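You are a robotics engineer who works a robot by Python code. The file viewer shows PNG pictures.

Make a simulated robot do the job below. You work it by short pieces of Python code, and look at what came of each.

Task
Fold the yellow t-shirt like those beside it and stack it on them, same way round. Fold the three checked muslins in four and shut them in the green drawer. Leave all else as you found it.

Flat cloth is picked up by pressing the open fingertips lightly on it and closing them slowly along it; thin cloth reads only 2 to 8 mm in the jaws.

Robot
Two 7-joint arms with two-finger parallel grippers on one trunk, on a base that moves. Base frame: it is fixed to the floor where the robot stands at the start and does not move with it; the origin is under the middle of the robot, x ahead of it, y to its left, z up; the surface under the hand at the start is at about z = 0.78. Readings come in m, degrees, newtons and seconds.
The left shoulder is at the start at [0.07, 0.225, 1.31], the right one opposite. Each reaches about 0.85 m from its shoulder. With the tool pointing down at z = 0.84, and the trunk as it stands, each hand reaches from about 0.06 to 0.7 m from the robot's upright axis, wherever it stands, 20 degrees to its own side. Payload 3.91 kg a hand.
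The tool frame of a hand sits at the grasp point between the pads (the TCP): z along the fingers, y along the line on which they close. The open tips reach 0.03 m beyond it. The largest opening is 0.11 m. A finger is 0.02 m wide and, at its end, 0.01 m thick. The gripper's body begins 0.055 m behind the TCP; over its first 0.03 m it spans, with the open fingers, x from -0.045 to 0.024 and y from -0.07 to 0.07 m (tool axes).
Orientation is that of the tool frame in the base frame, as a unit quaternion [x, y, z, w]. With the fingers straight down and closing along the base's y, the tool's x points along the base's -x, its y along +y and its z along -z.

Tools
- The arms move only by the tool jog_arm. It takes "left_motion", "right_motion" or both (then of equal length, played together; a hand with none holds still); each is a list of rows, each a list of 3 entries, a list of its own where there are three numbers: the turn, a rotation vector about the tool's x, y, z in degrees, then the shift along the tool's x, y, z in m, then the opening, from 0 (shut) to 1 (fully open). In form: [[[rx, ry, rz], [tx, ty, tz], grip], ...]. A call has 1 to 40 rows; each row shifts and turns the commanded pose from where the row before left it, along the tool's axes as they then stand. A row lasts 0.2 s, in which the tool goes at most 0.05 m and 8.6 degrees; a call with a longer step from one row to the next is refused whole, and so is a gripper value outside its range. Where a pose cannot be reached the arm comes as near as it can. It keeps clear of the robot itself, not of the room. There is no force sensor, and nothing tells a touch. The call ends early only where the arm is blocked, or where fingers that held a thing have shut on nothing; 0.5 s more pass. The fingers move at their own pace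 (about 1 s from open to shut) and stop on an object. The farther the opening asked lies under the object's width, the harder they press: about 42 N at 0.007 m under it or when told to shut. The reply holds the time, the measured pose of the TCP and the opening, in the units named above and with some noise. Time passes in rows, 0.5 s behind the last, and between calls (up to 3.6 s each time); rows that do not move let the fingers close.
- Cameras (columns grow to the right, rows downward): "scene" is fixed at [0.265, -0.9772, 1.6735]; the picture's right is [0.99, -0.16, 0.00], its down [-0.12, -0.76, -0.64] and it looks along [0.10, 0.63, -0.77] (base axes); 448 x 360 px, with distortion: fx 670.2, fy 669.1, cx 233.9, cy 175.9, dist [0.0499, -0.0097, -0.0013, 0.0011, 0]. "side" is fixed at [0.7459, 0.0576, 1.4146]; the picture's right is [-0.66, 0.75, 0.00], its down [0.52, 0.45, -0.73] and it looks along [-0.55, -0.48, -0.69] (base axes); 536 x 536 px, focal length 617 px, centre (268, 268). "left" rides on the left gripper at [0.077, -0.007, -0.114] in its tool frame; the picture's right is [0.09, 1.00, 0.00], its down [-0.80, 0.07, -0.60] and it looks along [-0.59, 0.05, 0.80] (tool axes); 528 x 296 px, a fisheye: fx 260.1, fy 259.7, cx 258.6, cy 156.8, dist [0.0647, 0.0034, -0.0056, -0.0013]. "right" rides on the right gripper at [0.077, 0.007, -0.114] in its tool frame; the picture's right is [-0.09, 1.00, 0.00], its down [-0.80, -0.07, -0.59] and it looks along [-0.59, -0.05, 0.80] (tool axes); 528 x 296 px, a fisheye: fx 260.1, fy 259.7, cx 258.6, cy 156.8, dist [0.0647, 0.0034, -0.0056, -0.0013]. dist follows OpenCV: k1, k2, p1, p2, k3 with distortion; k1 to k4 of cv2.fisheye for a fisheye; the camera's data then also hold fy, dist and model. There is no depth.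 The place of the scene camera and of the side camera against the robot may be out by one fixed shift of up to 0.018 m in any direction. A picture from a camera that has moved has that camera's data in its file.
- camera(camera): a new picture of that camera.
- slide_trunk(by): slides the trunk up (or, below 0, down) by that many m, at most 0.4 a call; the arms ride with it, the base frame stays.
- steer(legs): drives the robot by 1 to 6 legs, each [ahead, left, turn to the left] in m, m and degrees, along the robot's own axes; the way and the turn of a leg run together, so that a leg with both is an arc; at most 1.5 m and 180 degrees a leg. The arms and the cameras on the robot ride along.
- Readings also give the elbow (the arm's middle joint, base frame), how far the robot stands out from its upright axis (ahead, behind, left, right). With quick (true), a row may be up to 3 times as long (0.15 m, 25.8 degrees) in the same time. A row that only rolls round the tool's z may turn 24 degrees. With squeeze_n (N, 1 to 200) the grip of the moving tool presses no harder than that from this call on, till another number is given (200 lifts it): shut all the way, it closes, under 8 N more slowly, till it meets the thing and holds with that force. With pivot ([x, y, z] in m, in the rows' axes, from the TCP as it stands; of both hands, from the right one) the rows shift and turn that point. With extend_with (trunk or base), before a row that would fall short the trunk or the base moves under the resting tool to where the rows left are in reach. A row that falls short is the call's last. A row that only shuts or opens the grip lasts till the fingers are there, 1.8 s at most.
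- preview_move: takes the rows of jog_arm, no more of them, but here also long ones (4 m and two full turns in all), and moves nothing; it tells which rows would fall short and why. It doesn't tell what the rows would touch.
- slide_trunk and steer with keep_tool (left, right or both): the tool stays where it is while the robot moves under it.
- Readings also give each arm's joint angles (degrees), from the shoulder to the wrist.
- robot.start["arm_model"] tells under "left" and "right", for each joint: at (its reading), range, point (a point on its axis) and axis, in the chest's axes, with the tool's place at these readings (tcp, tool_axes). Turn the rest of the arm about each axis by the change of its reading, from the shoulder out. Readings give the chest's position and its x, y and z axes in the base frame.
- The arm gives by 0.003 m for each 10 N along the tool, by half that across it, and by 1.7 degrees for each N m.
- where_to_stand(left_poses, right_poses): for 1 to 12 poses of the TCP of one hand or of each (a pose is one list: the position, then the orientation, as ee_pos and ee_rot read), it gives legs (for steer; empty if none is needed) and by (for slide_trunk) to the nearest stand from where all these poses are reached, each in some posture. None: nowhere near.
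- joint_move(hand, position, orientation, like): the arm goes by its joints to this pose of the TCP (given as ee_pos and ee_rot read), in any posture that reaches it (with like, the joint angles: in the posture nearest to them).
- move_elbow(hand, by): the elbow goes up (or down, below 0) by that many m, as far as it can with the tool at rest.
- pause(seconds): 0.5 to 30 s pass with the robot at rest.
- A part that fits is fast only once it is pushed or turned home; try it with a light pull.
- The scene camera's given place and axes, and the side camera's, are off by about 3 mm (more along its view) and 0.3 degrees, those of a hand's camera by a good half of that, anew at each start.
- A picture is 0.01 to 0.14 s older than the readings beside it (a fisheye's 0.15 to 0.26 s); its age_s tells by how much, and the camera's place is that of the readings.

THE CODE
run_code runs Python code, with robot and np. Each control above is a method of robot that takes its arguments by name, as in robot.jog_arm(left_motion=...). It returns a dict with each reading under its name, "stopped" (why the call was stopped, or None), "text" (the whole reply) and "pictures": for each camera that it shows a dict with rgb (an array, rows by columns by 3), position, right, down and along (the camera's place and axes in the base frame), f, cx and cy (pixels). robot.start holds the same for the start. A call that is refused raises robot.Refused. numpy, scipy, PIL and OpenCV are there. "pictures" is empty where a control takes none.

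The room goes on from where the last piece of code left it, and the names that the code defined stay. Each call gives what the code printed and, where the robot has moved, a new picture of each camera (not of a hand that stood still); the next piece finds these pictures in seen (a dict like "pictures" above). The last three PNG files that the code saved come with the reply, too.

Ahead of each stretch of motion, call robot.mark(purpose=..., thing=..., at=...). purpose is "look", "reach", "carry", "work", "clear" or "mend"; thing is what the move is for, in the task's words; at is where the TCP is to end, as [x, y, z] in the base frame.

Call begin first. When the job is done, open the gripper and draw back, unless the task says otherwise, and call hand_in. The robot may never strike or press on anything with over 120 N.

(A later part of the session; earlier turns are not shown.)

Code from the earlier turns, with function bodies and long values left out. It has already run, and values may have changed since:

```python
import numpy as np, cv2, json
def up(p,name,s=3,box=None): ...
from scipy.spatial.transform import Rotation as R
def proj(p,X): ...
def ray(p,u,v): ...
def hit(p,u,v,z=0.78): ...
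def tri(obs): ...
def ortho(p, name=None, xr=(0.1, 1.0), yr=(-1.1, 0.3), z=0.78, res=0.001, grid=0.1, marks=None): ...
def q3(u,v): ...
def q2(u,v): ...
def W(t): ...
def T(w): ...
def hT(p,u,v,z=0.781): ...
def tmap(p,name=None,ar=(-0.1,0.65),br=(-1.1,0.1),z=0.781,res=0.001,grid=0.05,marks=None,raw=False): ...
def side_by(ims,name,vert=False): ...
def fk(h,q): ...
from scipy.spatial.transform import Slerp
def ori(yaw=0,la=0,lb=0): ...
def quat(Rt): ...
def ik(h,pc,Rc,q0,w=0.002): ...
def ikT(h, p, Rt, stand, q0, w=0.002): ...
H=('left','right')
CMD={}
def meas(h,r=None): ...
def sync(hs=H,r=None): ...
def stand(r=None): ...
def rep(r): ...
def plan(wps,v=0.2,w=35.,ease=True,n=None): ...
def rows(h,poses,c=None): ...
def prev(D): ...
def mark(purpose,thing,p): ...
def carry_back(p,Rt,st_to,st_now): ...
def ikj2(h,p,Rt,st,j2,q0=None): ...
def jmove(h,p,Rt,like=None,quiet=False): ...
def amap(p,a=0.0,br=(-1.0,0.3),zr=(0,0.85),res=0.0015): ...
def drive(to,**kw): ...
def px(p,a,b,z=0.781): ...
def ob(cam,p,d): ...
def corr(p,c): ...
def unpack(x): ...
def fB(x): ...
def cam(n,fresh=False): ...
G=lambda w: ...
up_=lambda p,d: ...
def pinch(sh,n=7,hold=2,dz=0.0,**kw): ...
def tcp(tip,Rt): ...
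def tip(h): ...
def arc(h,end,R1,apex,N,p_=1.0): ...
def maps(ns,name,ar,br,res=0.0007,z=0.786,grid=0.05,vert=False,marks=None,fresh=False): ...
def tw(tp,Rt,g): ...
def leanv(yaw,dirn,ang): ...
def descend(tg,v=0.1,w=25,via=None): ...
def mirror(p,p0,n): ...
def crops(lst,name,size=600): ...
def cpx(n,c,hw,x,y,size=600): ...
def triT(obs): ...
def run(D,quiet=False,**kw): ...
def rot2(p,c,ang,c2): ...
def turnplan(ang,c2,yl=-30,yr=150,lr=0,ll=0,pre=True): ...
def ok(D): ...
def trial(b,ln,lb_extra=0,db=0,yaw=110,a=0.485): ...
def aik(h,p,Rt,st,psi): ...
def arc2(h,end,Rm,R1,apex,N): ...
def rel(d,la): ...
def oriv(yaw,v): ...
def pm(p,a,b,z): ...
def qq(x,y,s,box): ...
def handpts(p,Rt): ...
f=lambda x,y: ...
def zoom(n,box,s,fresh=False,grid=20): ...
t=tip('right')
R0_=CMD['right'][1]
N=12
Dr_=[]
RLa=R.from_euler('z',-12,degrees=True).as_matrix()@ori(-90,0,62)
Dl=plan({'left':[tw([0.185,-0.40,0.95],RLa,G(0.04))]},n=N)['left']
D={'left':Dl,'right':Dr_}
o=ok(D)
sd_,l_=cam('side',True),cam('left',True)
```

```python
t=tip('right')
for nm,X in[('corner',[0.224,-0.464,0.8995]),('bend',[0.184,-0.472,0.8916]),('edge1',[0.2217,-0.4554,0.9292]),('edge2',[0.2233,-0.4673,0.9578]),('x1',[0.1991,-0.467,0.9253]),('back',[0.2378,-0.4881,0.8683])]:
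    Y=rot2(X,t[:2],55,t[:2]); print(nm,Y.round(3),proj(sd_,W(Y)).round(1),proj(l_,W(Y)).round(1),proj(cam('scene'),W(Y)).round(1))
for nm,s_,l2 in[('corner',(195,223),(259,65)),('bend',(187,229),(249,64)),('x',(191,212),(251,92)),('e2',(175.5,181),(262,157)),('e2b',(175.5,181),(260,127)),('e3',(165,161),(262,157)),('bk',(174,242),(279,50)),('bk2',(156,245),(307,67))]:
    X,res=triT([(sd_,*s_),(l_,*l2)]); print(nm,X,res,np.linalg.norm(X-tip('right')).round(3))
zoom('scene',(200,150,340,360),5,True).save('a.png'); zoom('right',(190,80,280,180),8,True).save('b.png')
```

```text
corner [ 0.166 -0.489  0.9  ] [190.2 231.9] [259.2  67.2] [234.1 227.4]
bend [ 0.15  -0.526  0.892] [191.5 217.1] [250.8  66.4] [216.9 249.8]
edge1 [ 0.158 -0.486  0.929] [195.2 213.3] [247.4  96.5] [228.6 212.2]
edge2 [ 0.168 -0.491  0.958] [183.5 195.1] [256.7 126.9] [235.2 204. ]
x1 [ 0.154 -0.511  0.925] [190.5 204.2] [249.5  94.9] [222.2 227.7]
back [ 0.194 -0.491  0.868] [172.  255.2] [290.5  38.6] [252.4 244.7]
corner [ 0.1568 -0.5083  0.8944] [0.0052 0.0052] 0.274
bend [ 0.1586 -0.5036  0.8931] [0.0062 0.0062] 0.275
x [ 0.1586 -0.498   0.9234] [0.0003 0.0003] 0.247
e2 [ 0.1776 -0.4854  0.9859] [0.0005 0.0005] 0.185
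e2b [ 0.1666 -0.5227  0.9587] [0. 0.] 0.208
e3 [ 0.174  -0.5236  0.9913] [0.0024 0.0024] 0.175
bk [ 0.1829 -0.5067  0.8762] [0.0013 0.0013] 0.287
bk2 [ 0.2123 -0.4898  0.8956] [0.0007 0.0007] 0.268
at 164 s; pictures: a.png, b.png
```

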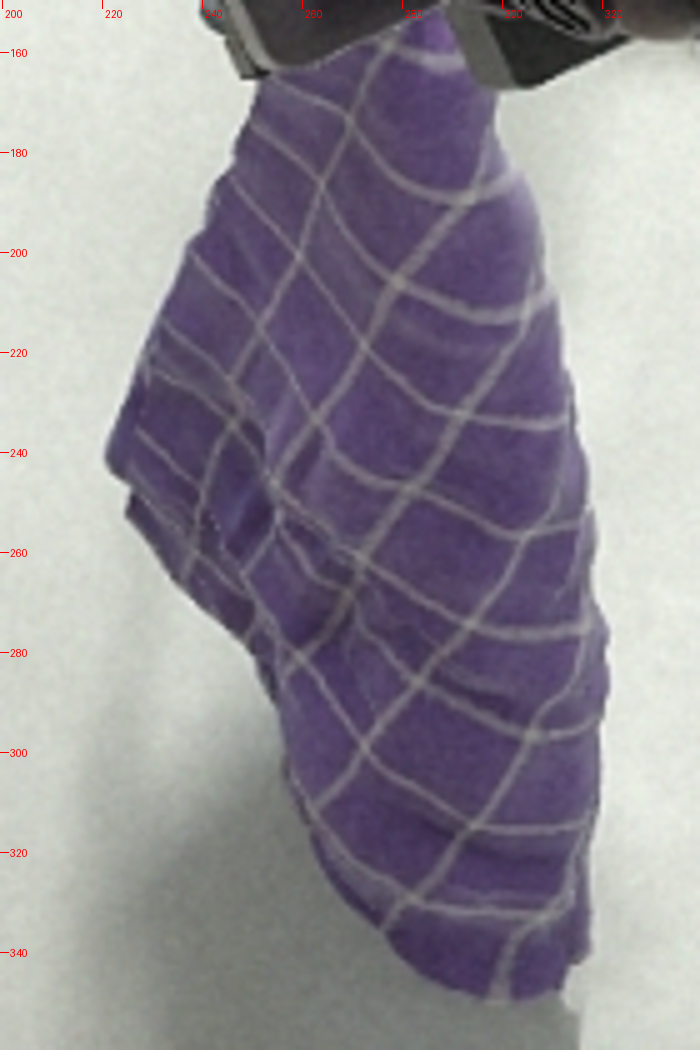

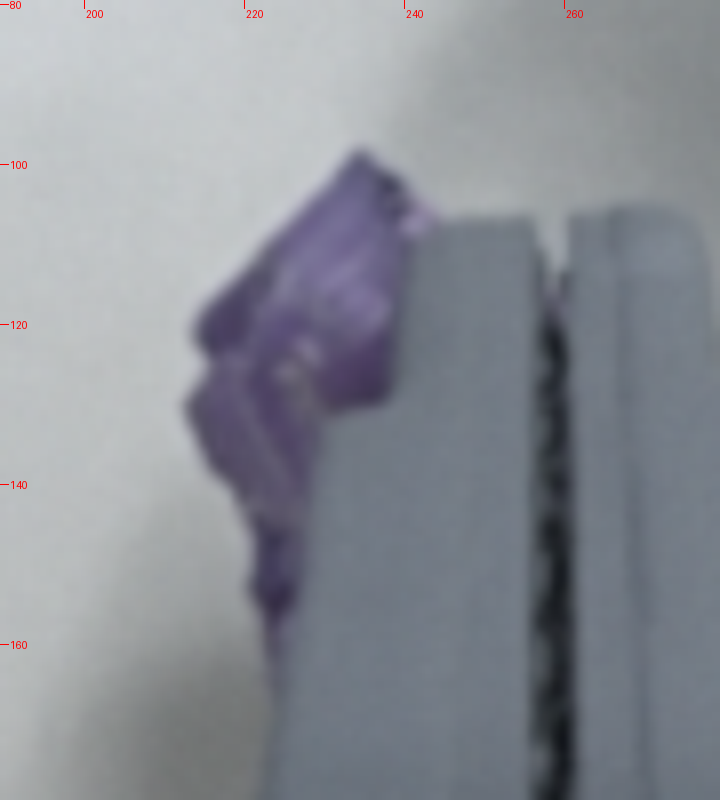

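```python
r_=cam('right',True); sc_=cam('scene',True); l_=cam('left',True); sd_=cam('side',True)
print('bend',triT([(l_,249,64),(sc_,221,243),(r_,214,121)]))
print('corner?',triT([(l_,259,65),(r_,234,98)]),'edge1?',triT([(l_,250,92),(r_,234,98)]))
for X in([0.166,-0.489,0.9],[0.158,-0.486,0.929],[0.168,-0.491,0.958],[0.15,-0.526,0.892]): print(proj(r_,W(X)).round(1))
side_by([zoom(l_,(230,40,300,140),8,grid=10),zoom(sd_,(155,170,215,260),9,grid=10)],'a.png')
```

```text
bend (array([ 0.1524, -0.512 ,  0.8911]), array([0.0021, 0.0014, 0.0022]))
corner? (array([ 0.1661, -0.4631,  0.9034]), array([0.0043, 0.0043])) edge1? (array([ 0.1643, -0.4679,  0.9263]), array([0.0008, 0.0008]))
[227.  112.9]
[223.8 104.3]
[227.3 105.6]
[206.7 126.8]
at 164 s; pictures: a.png
```

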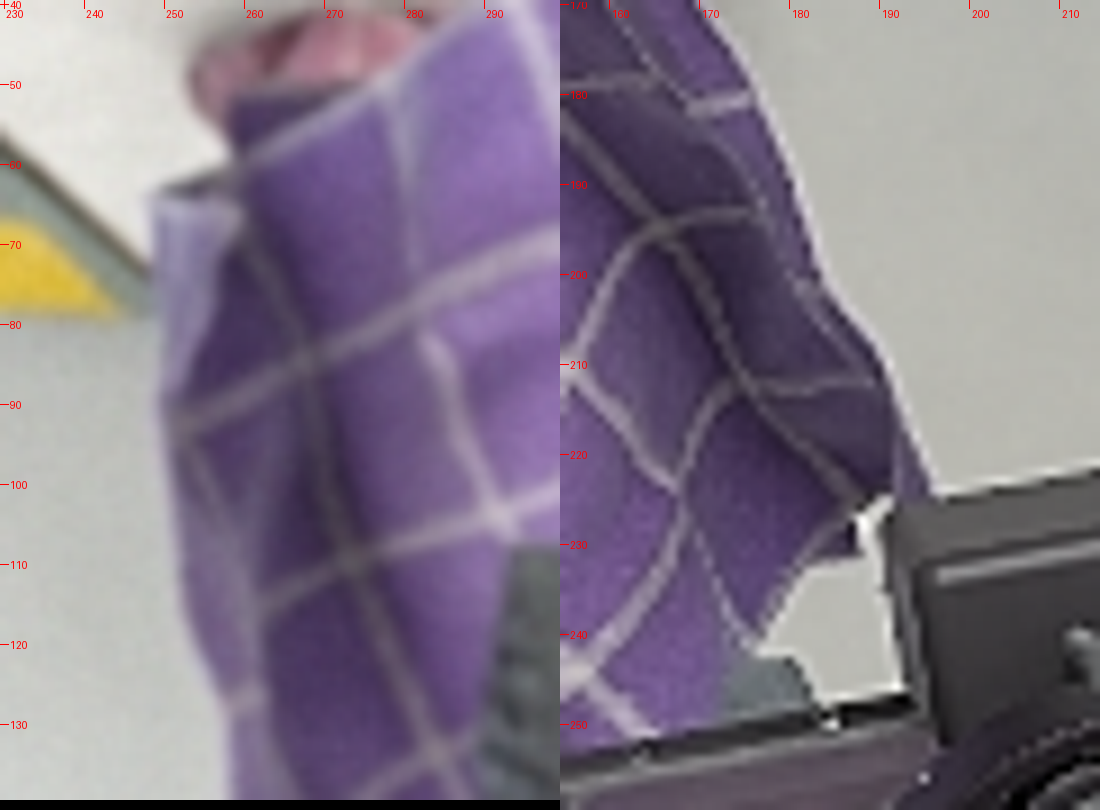

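```python
RLa=R.from_euler('z',-19,degrees=True).as_matrix()@ori(-90,0,64)
tg=np.array([0.1605,-0.488,0.904])
D=plan({'left':[tw(tg-0.04*RLa[:,2],RLa,G(0.032)),tw(tg,RLa,G(0.032))]},v=0.06)
mark('reach','purple checked muslin',tcp(tg,RLa)); run(D,quiet=True)
side_by([zoom('left',(200,50,330,190),5,True),zoom('right',(190,70,290,170),7,True)],'a.png')
```

```text
at 166 s; pictures: scene, left, side, a.png
```

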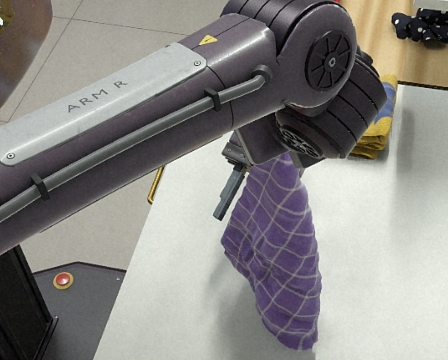

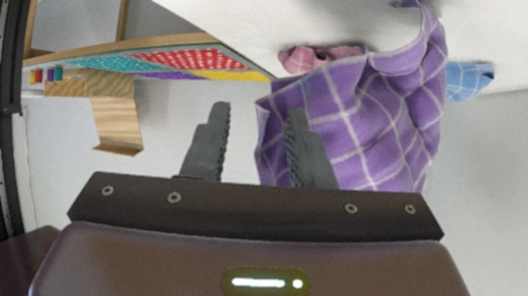

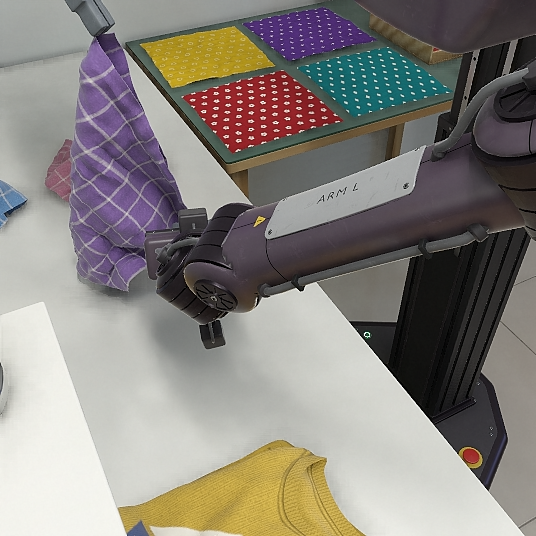

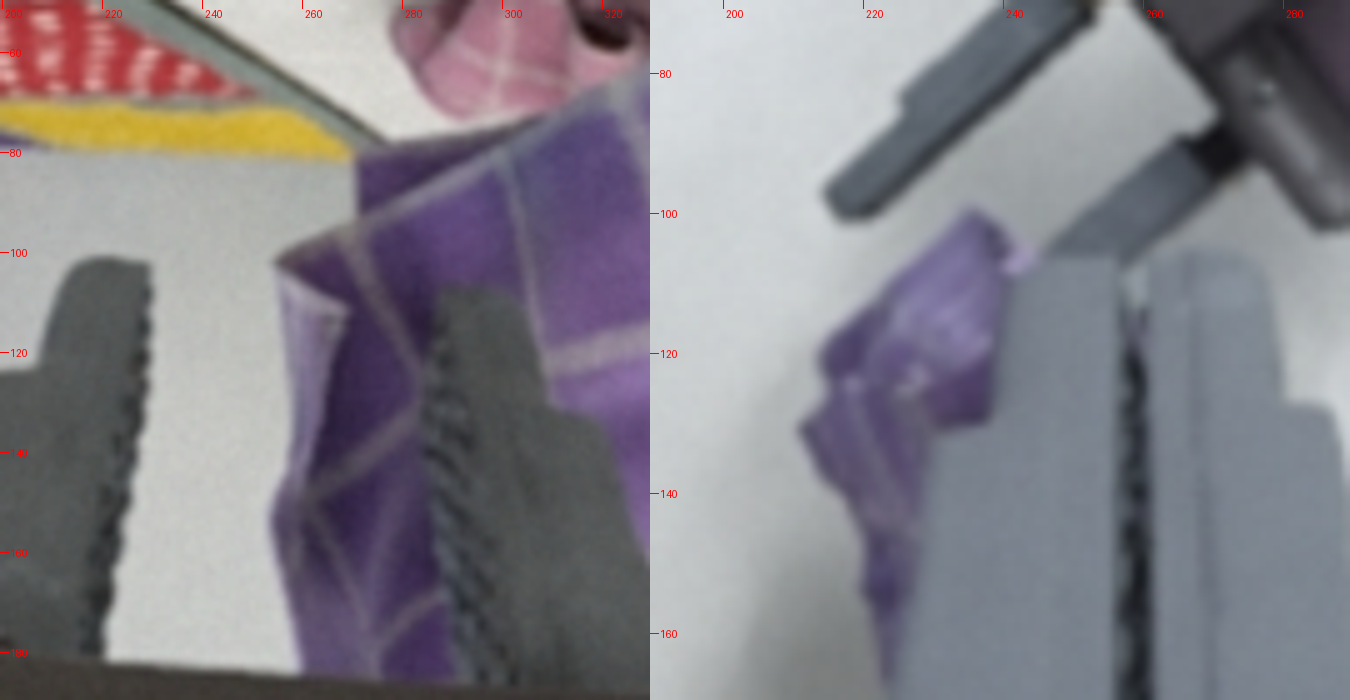

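```python
l2=cam('left',True); r2=cam('right',True)
def intool(h,X): p,Rt=meas(h); return (Rt.T@(np.array(X)-p)).round(4)
for nm,obs in[('corner',[(l_,259,65),(l2,268.5,112)]),('corner3',[(l_,259,65),(l2,268.5,112),(r2,235.5,99.5)]),('edge1',[(l_,250,90),(l2,259,146),(r2,235.5,99.5)]),('bend',[(l_,248.5,64),(l2,255,102),(r2,214,120)])]:
    X,res=triT(obs); print(nm,X,res,intool('left',X))
```

```text
corner [ 0.1669 -0.4837  0.8986] [0.0003 0.0003] [0.007  0.0048 0.027 ]
corner3 [ 0.169  -0.4642  0.9009] [0.0019 0.0039 0.0044] [0.0133 0.0005 0.0088]
edge1 [ 0.166  -0.4684  0.9211] [0.0045 0.0038 0.0016] [-0.007  -0.0011  0.0043]
bend [ 0.1515 -0.5095  0.8924] [0.001  0.0013 0.0022] [-0.0003 -0.0015  0.0561]
at 166 s; pictures: none, as the robot has not moved
```

```python
p,Rt,g=CMD['left']; p=p+0.005*Rt[:,2]+0.001*Rt[:,1]
mark('reach','purple checked muslin',p)
r=run({'left':[(p,Rt,g*0.75),(p,Rt,g*0.5),(p,Rt,g*0.2),(p,Rt,0),(p,Rt,0),(p,Rt,0)]})
```

```text
left T [ 0.1691 -0.4672  0.9151] err mm [ 0.3 -0.2  0.1] rot 0.4 w 0.0017 q [75, 38, -119, 90, -13, 40, 44] elb [ 0.07 -0.08  1.23]
right T [ 0.2282 -0.5487  1.1823] err mm [ 1.   1.  -0.7] rot 0.2 w 0.0008 q [112, 45, -103, 99, -63, 49, -152] elb [ 0.05 -0.89  1.39]
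t 168.0 stand [np.float64(-0.2311), np.float64(-0.4707), np.float64(0.1), 1.3077]
at 168 s; pictures: scene, left, side
```

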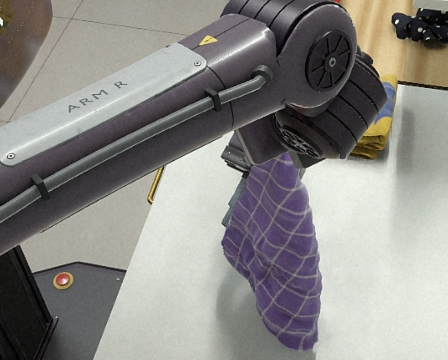

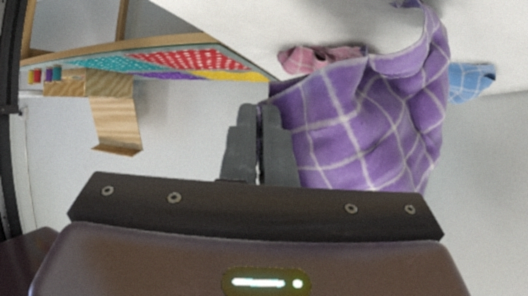

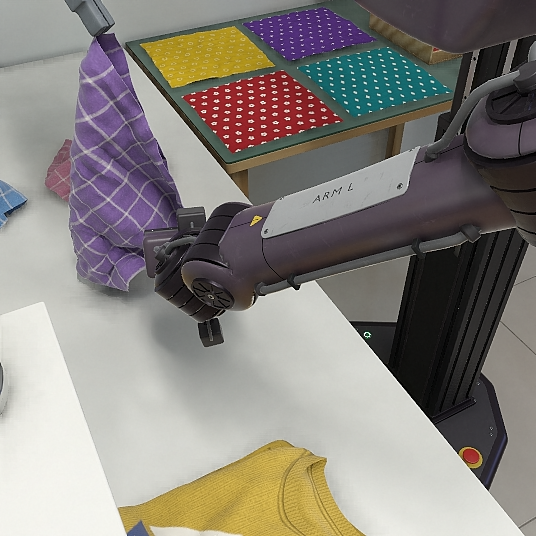

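```python
tl,tr=tip('left'),tip('right'); print(np.linalg.norm(tl-tr))
RLh=ori(-90,0,14); RRh=ori(-90,0,-32)
D=plan({'left':[tw([0.155,-0.39,0.97],ori(-100,0,42),0),tw([0.14,-0.342,1.09],RLh,0)],'right':[tw([0.18,-0.57,1.135],Slerp([0,1],R.from_matrix([CMD['right'][1],RRh]))(0.5).as_matrix(),0),tw([0.14,-0.598,1.09],RRh,0)]},v=0.11,w=25)
print([round(float(np.linalg.norm(a[0]+0.03*a[1][:,2]-b[0]-0.03*b[1][:,2])),3) for a,b in zip(D['left'],D['right'])])
o=ok(D); print(o)
if o[0]:
    mark('work','purple checked muslin',D['left'][-1][0]); r=run(D)
```

```text
0.2679033685631943
[0.266, 0.26, 0.256, 0.252, 0.25, 0.248, 0.245, 0.243, 0.243, 0.244, 0.246, 0.25, 0.254, 0.256]
(True, 'every row is in reach')
left T [ 0.1404 -0.3365  1.1187] err mm [ 0.4 -1.7 -0.4] rot 0.1 w 0.0017 q [122, 54, -112, 130, -67, 20, 79] elb [ 0.   -0.01  1.41]
right T [ 0.1403 -0.6109  1.1151] err mm [ 0.3  3.  -0.3] rot 0.8 w 0.0008 q [106, 72, -100, 132, -60, 22, -114] elb [-0.05 -0.98  1.34]
t 171.2 stand [np.float64(-0.2311), np.float64(-0.4707), np.float64(0.1), 1.3096]
at 171 s; pictures: scene, right, left, side
```

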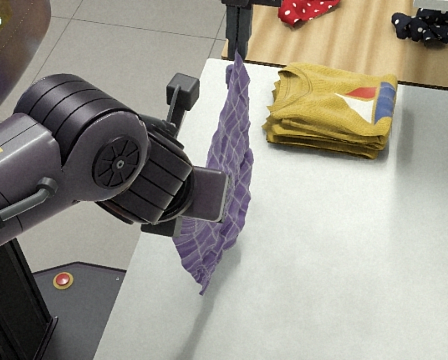

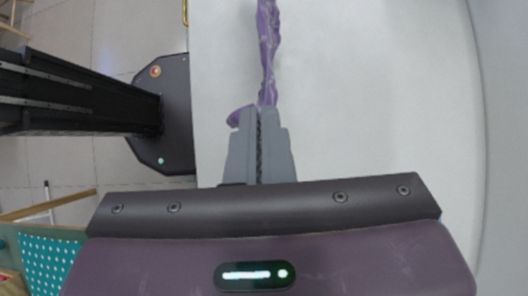

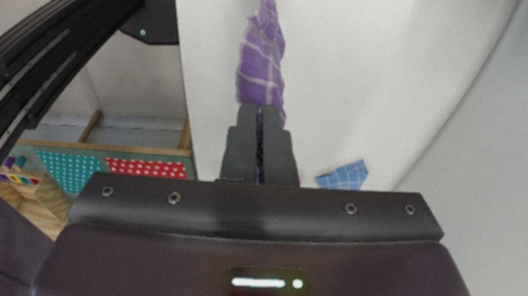

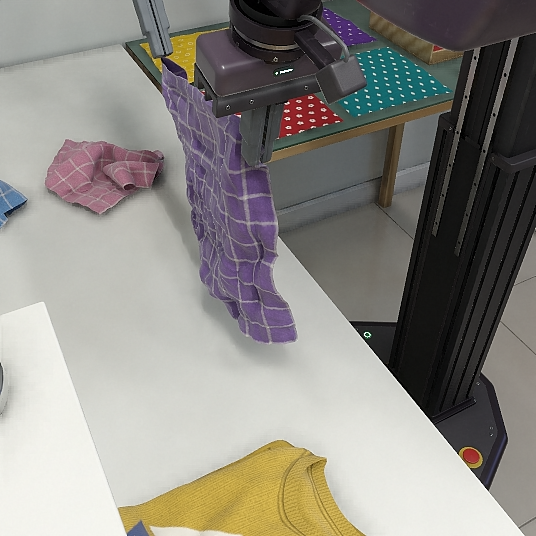

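```python
sd_,sc_,l_,r_=[cam(k,True) for k in('side','scene','left','right')]
side_by([zoom(sd_,(130,20,320,360),3),zoom(sc_,(160,30,280,310),4),zoom(r_,(215,0,305,150),6)],'a.png')
print('low left',triT([(sd_,297,340),(l_,262,0)]),triT([(sd_,297,340),(sc_,222,163)]))
```

```text
low left (array([ 0.1226, -0.3254,  0.8471]), array([0.0241, 0.0241])) (array([ 0.1044, -0.3153,  0.8314]), array([0.002, 0.002]))
at 173 s; pictures: a.png
```

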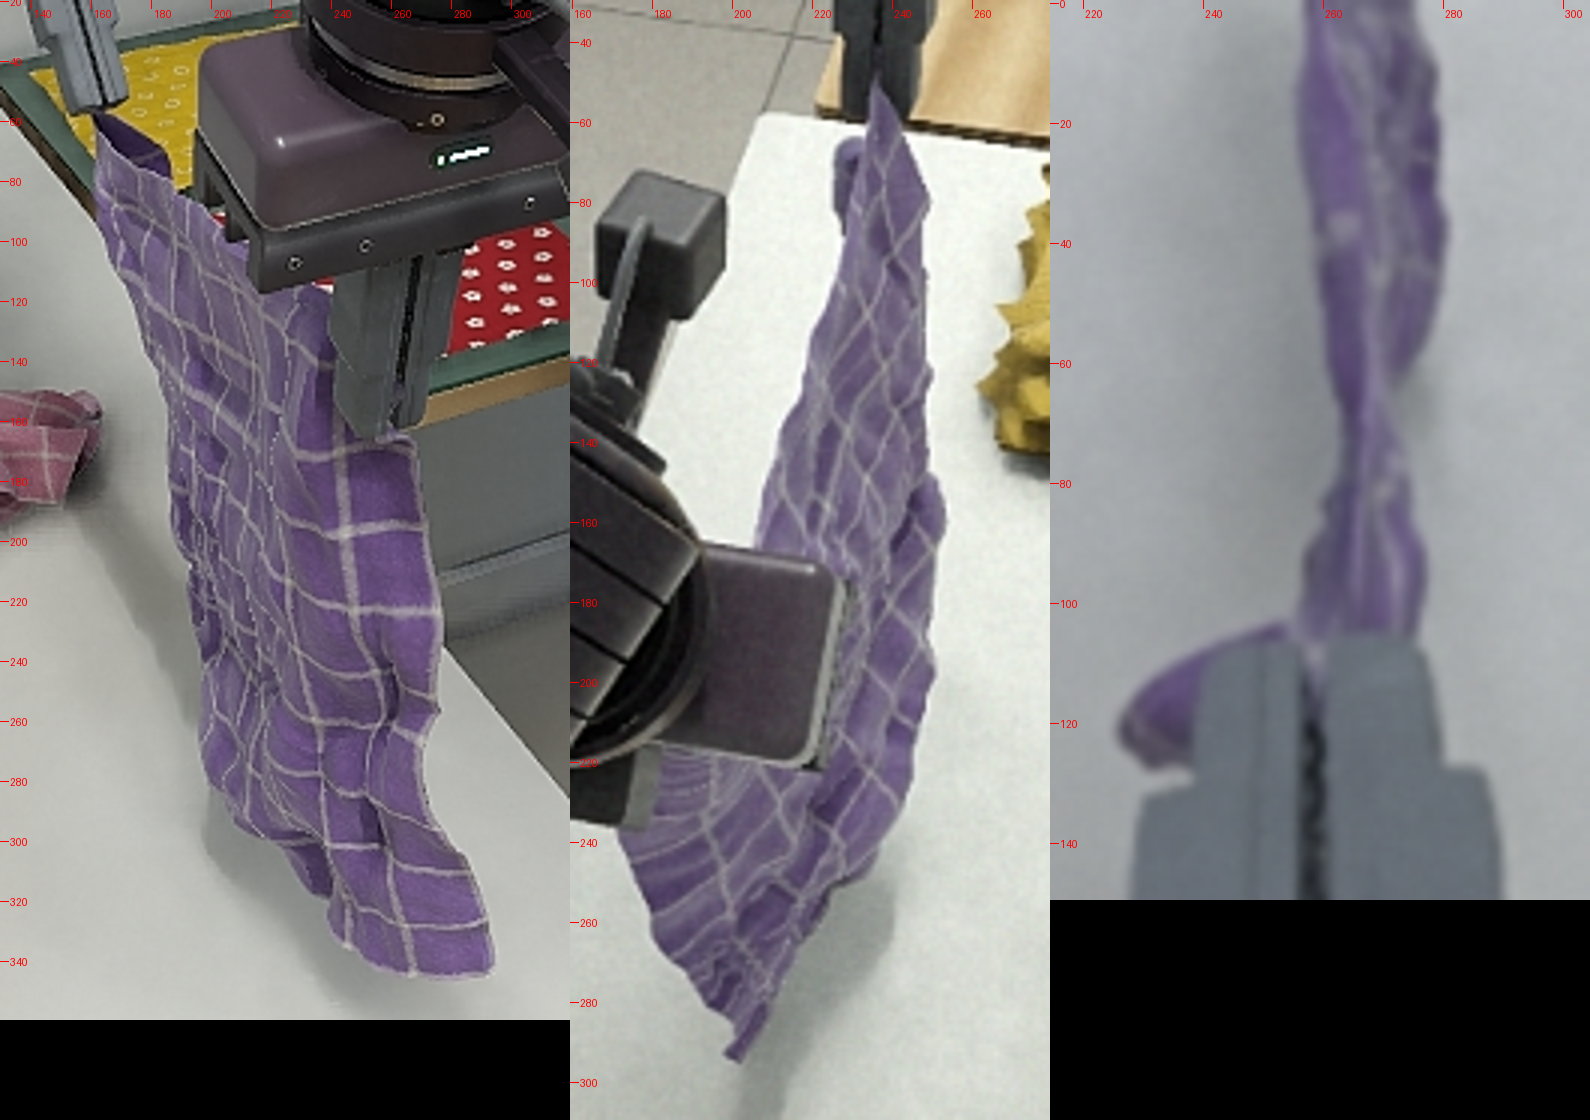

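```python
path=[(0.15,1.055),(0.185,1.02),(0.26,0.94),(0.345,0.845)]
hb=0.130; bc=-0.47
D=plan({'left':[tw([a,bc+hb,z],ori(-90,0,12),0) for a,z in path],'right':[tw([a,bc-hb,z],ori(-90,0,-28),0) for a,z in path]},v=0.12)
o=ok(D); print(o)
if o[0]:
    mark('work','purple checked muslin',D['left'][-1][0]); r=run(D)
    maps(['scene','side'],'a.png',(0.05,0.45),(-0.68,-0.28),res=0.0005,z=0.783,fresh=True)
```

```text
(True, 'every row is in reach')
left T [ 0.3449 -0.338   0.875 ] err mm [-0.1 -4.3  0.7] rot 0.2 w 0.0017 q [88, 20, -125, 65, -46, 20, 52] elb [ 0.12 -0.16  1.29]
right T [ 0.3448 -0.61    0.8713] err mm [-0.2  4.1 -0.2] rot 0.6 w 0.0008 q [80, 31, -115, 64, -40, 27, -138] elb [ 0.1  -0.83  1.26]
t 176.9 stand [np.float64(-0.2311), np.float64(-0.4707), np.float64(0.1), 1.3095]
at 177 s; pictures: scene, right, left, side, a.png
```

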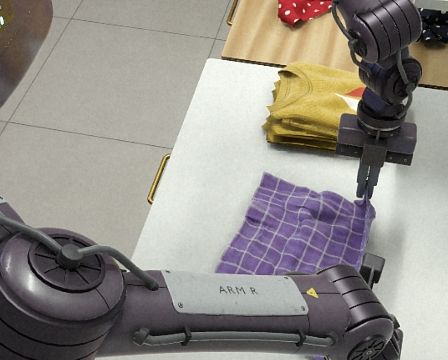

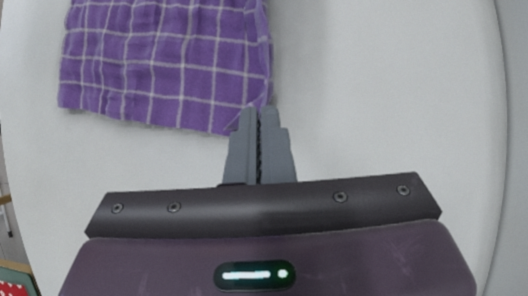

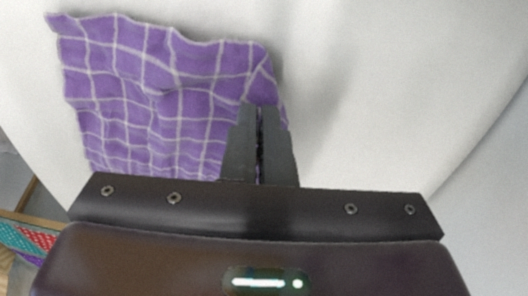

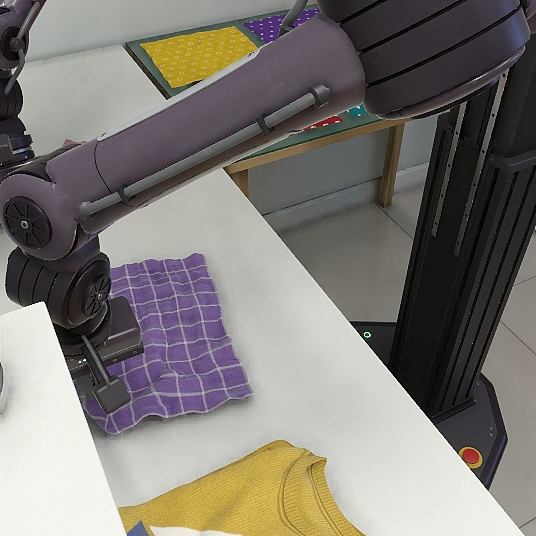

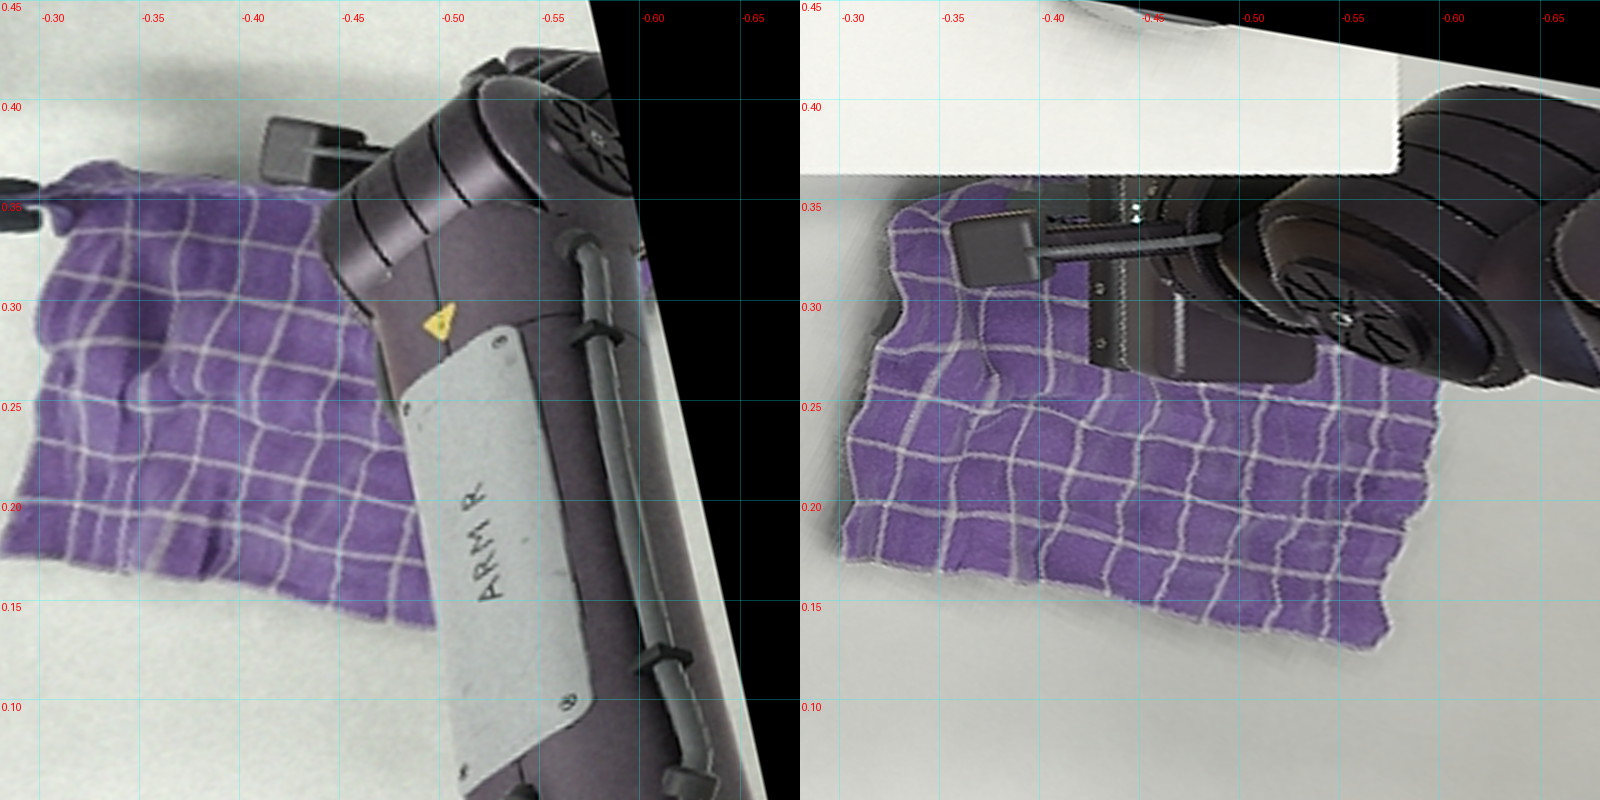

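```python
nn=np.array([0.986,-0.165,0]); ee=np.array([0.165,0.986,0])
TL=np.array([0.183,-0.320,0.799]); TR=np.array([0.129,-0.565,0.797])
def hp(yaw,back,out,h): return oriv(yaw,-back*nn+(out*ee if h=='left' else -out*ee))
wl=[tw(TL+0.125*nn+[0,-0.003,0.078],hp(-96,10,12,'left'),0),tw(TL+0.055*nn+[0,0,0.055],hp(-99,24,12,'left'),0),tw(TL+0.012*nn+[0,0,0.016],hp(-99,34,10,'left'),0),tw(TL,hp(-99,36,10,'left'),0)]
wr=[tw(TR+0.15*nn+[0,0.001,0.078],hp(-96,10,26,'right'),0),tw(TR+0.06*nn+[0,0,0.055],hp(-99,22,24,'right'),0),tw(TR+0.012*nn+[0,0,0.016],hp(-99,28,22,'right'),0),tw(TR,hp(-99,30,22,'right'),0)]
D=plan({'left':wl,'right':wr},v=0.09)
print([round(float(np.linalg.norm(a[0]+0.03*a[1][:,2]-b[0]-0.03*b[1][:,2])),3) for a,b in zip(D['left'],D['right'])])
print([handpts(*D[h][-1][:2])[:,2].min().round(3) for h in H])
o=ok(D); print(o)
if o[0]:
    mark('work','purple checked muslin',D['left'][-1][0]); r=run(D)
    maps(['scene','side'],'a.png',(0.05,0.45),(-0.68,-0.24),res=0.0005,z=0.785,fresh=True)
    maps(['left','right'],'b.png',(0.05,0.45),(-0.68,-0.24),res=0.0005,z=0.785,fresh=True)
```

```text
[0.259, 0.255, 0.253, 0.25, 0.248, 0.247, 0.246, 0.246, 0.248, 0.249, 0.25, 0.251, 0.251, 0.251, 0.251, 0.251, 0.251, 0.251]
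[np.float64(0.822), np.float64(0.814)]
(True, 'every row is in reach')
left T [ 0.1659 -0.3129  0.8224] err mm [-0.6 -0.6 -0.4] rot 0.3 w 0.0017 q [62, 56, -124, 113, 7, -38, 8] elb [-0.01 -0.    1.22]
right T [ 0.1121 -0.5716  0.8212] err mm [-0.7  1.6  0.3] rot 0.3 w 0.0008 q [62, 47, -133, 117, 19, -48, -155] elb [ 0.02 -0.9   1.2 ]
t 181.0 stand [np.float64(-0.2311), np.float64(-0.4707), np.float64(0.1), 1.3088]
at 181 s; pictures: scene, right, left, side, a.png, b.png
```

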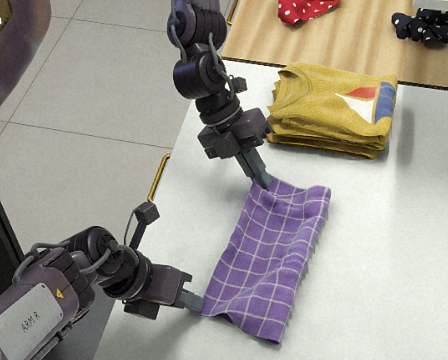

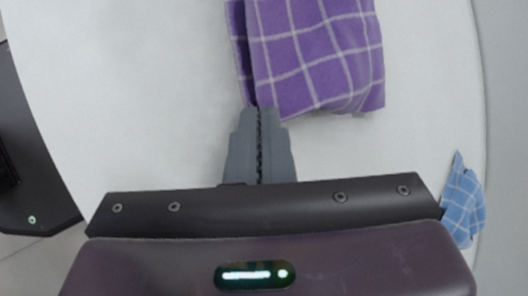

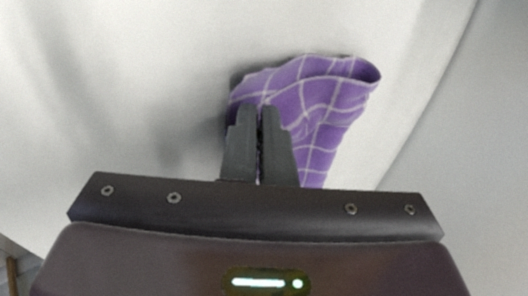

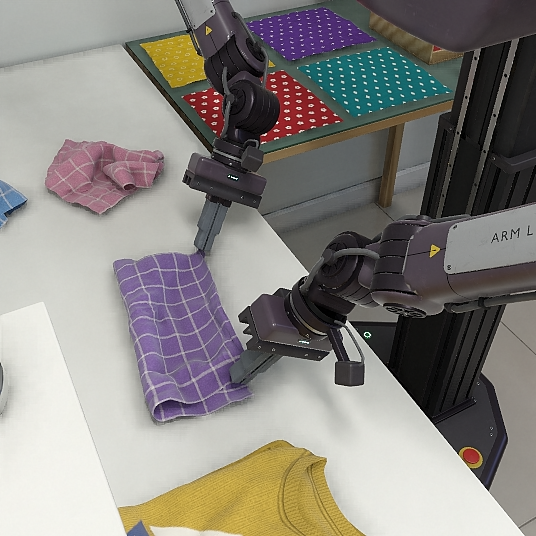

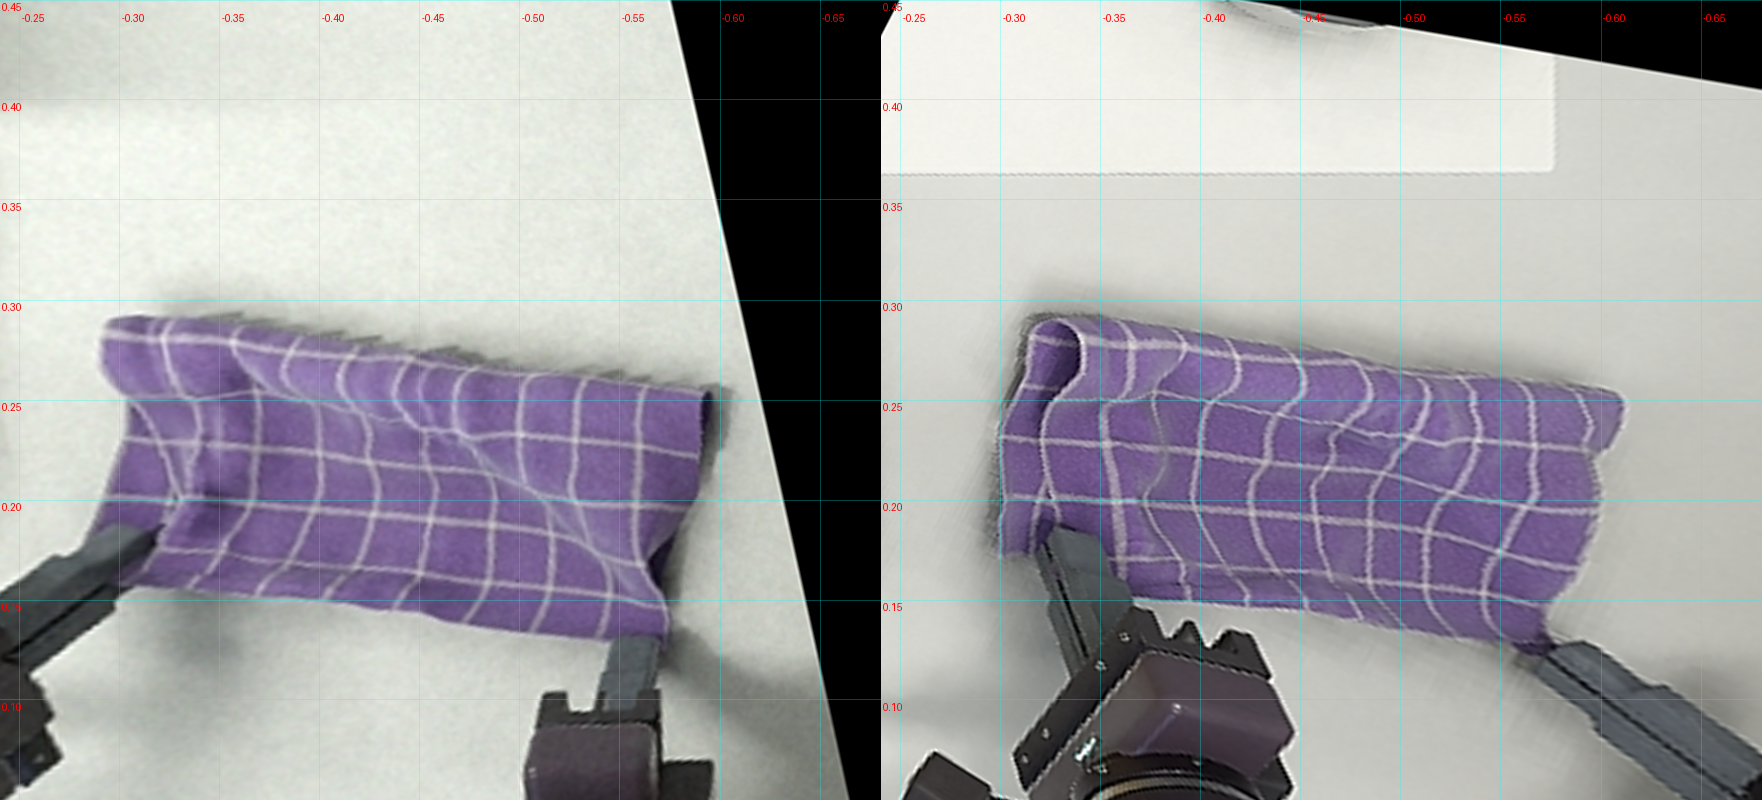

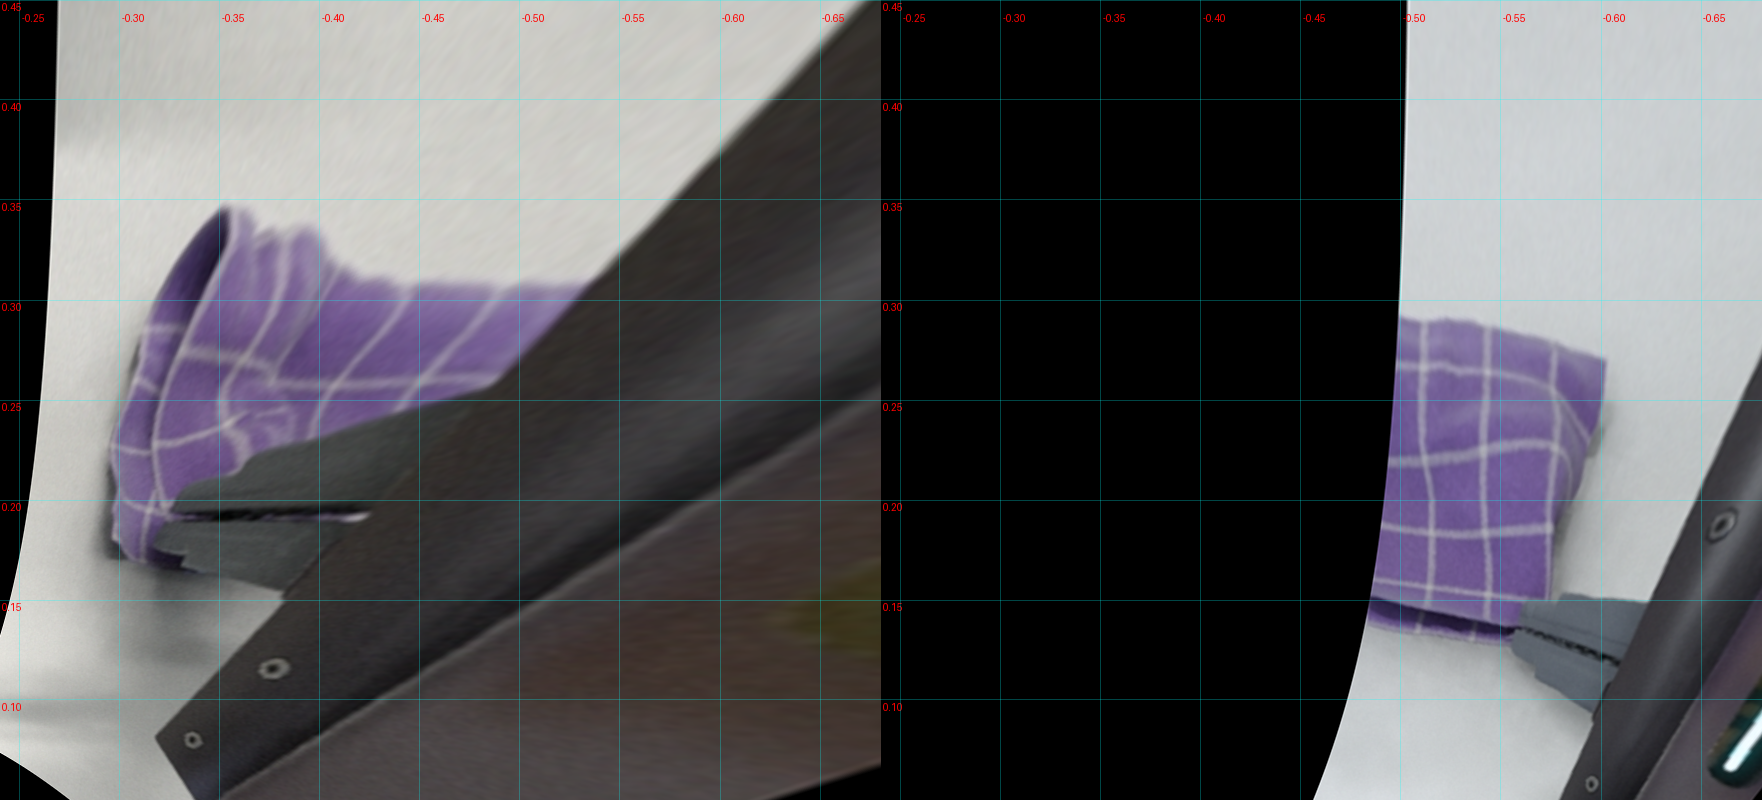

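```python
TL2=TL+0.012*nn+0.006*ee+[0,0,-0.002]; TR2=TR+0.003*nn+0.005*ee+[0,0,-0.002]
RL_,RR_=CMD['left'][1],CMD['right'][1]
mark('work','purple checked muslin',tcp(TL2,RL_))
D=plan({'left':[tw(TL2,RL_,0)],'right':[tw(TR2,RR_,0)]},n=3); run(D,quiet=True)
mark('clear','purple checked muslin',tcp(TL2-0.06*nn+[0,0,0.07],RL_))
g=G(0.016)
D={h:[tw(up_(t,0.002),Rt,g)] for h,t,Rt in(('left',TL2,RL_),('right',TR2,RR_))}
D['left']=[(CMD['left'][0],RL_,g)]+D['left']; D['right']=[(CMD['right'][0],RR_,g)]+D['right']
for d,z in((0.008,0.003),(0.02,0.005),(0.035,0.009),(0.05,0.022),(0.058,0.045),(0.06,0.065)):
    D['left'].append(tw(TL2-d*nn+[0,0,z],RL_,g)); D['right'].append(tw(TR2-d*nn*0.7-ee*d*0.3+[0,0,z],RR_,g))
o=ok(D); print(o)
if o[0]:
    r=run(D); maps(['scene','side'],'a.png',(0.05,0.35),(-0.66,-0.26),res=0.0005,z=0.787,fresh=True)
```

```text
(True, 'every row is in reach')
left T [ 0.1205 -0.298   0.8861] err mm [0.3 0.5 0.3] rot 0.0 w 0.0157 q [62, 71, -122, 129, 8, -41, -1] elb [-0.07  0.03  1.25]
right T [ 0.0736 -0.5787  0.8837] err mm [ 1.4  0.9 -0.2] rot 0.3 w 0.016 q [66, 54, -138, 132, 27, -54, -166] elb [ 0.   -0.93  1.22]
t 184.6 stand [np.float64(-0.2311), np.float64(-0.4707), np.float64(0.1), 1.3089]
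at 185 s; pictures: scene, right, left, side, a.png
```

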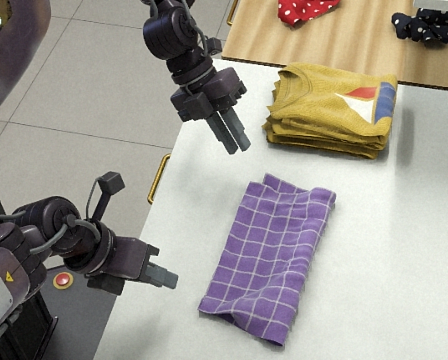

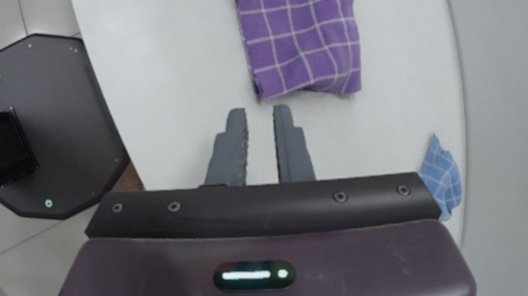

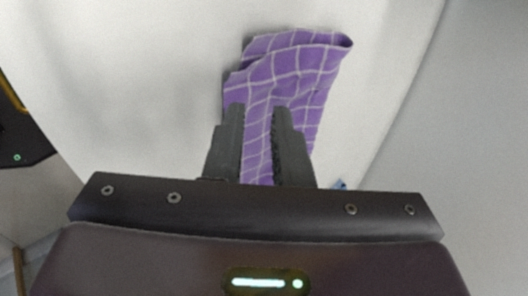

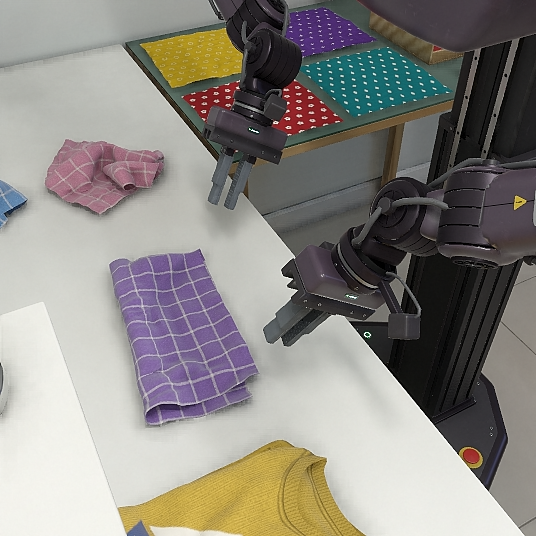

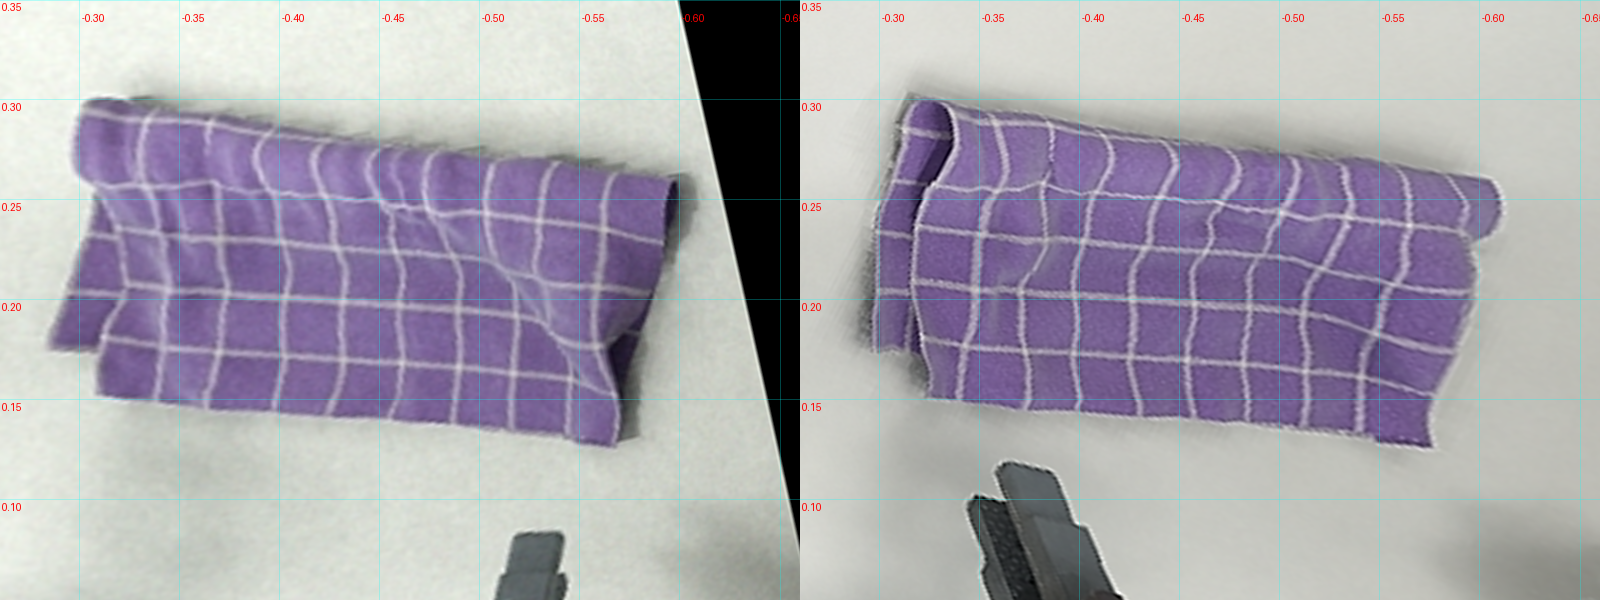

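```python
sd_,sc_,l_,r_=[cam(k,True) for k in('side','scene','left','right')]
side_by([zoom(sc_,(190,270,300,355),8,grid=10),zoom(r_,(235,30,370,115),7,grid=10)],'a.png'); zoom(sd_,(100,240,230,320),8,grid=10).save('b.png')
```

```text
at 185 s; pictures: a.png, b.png
```

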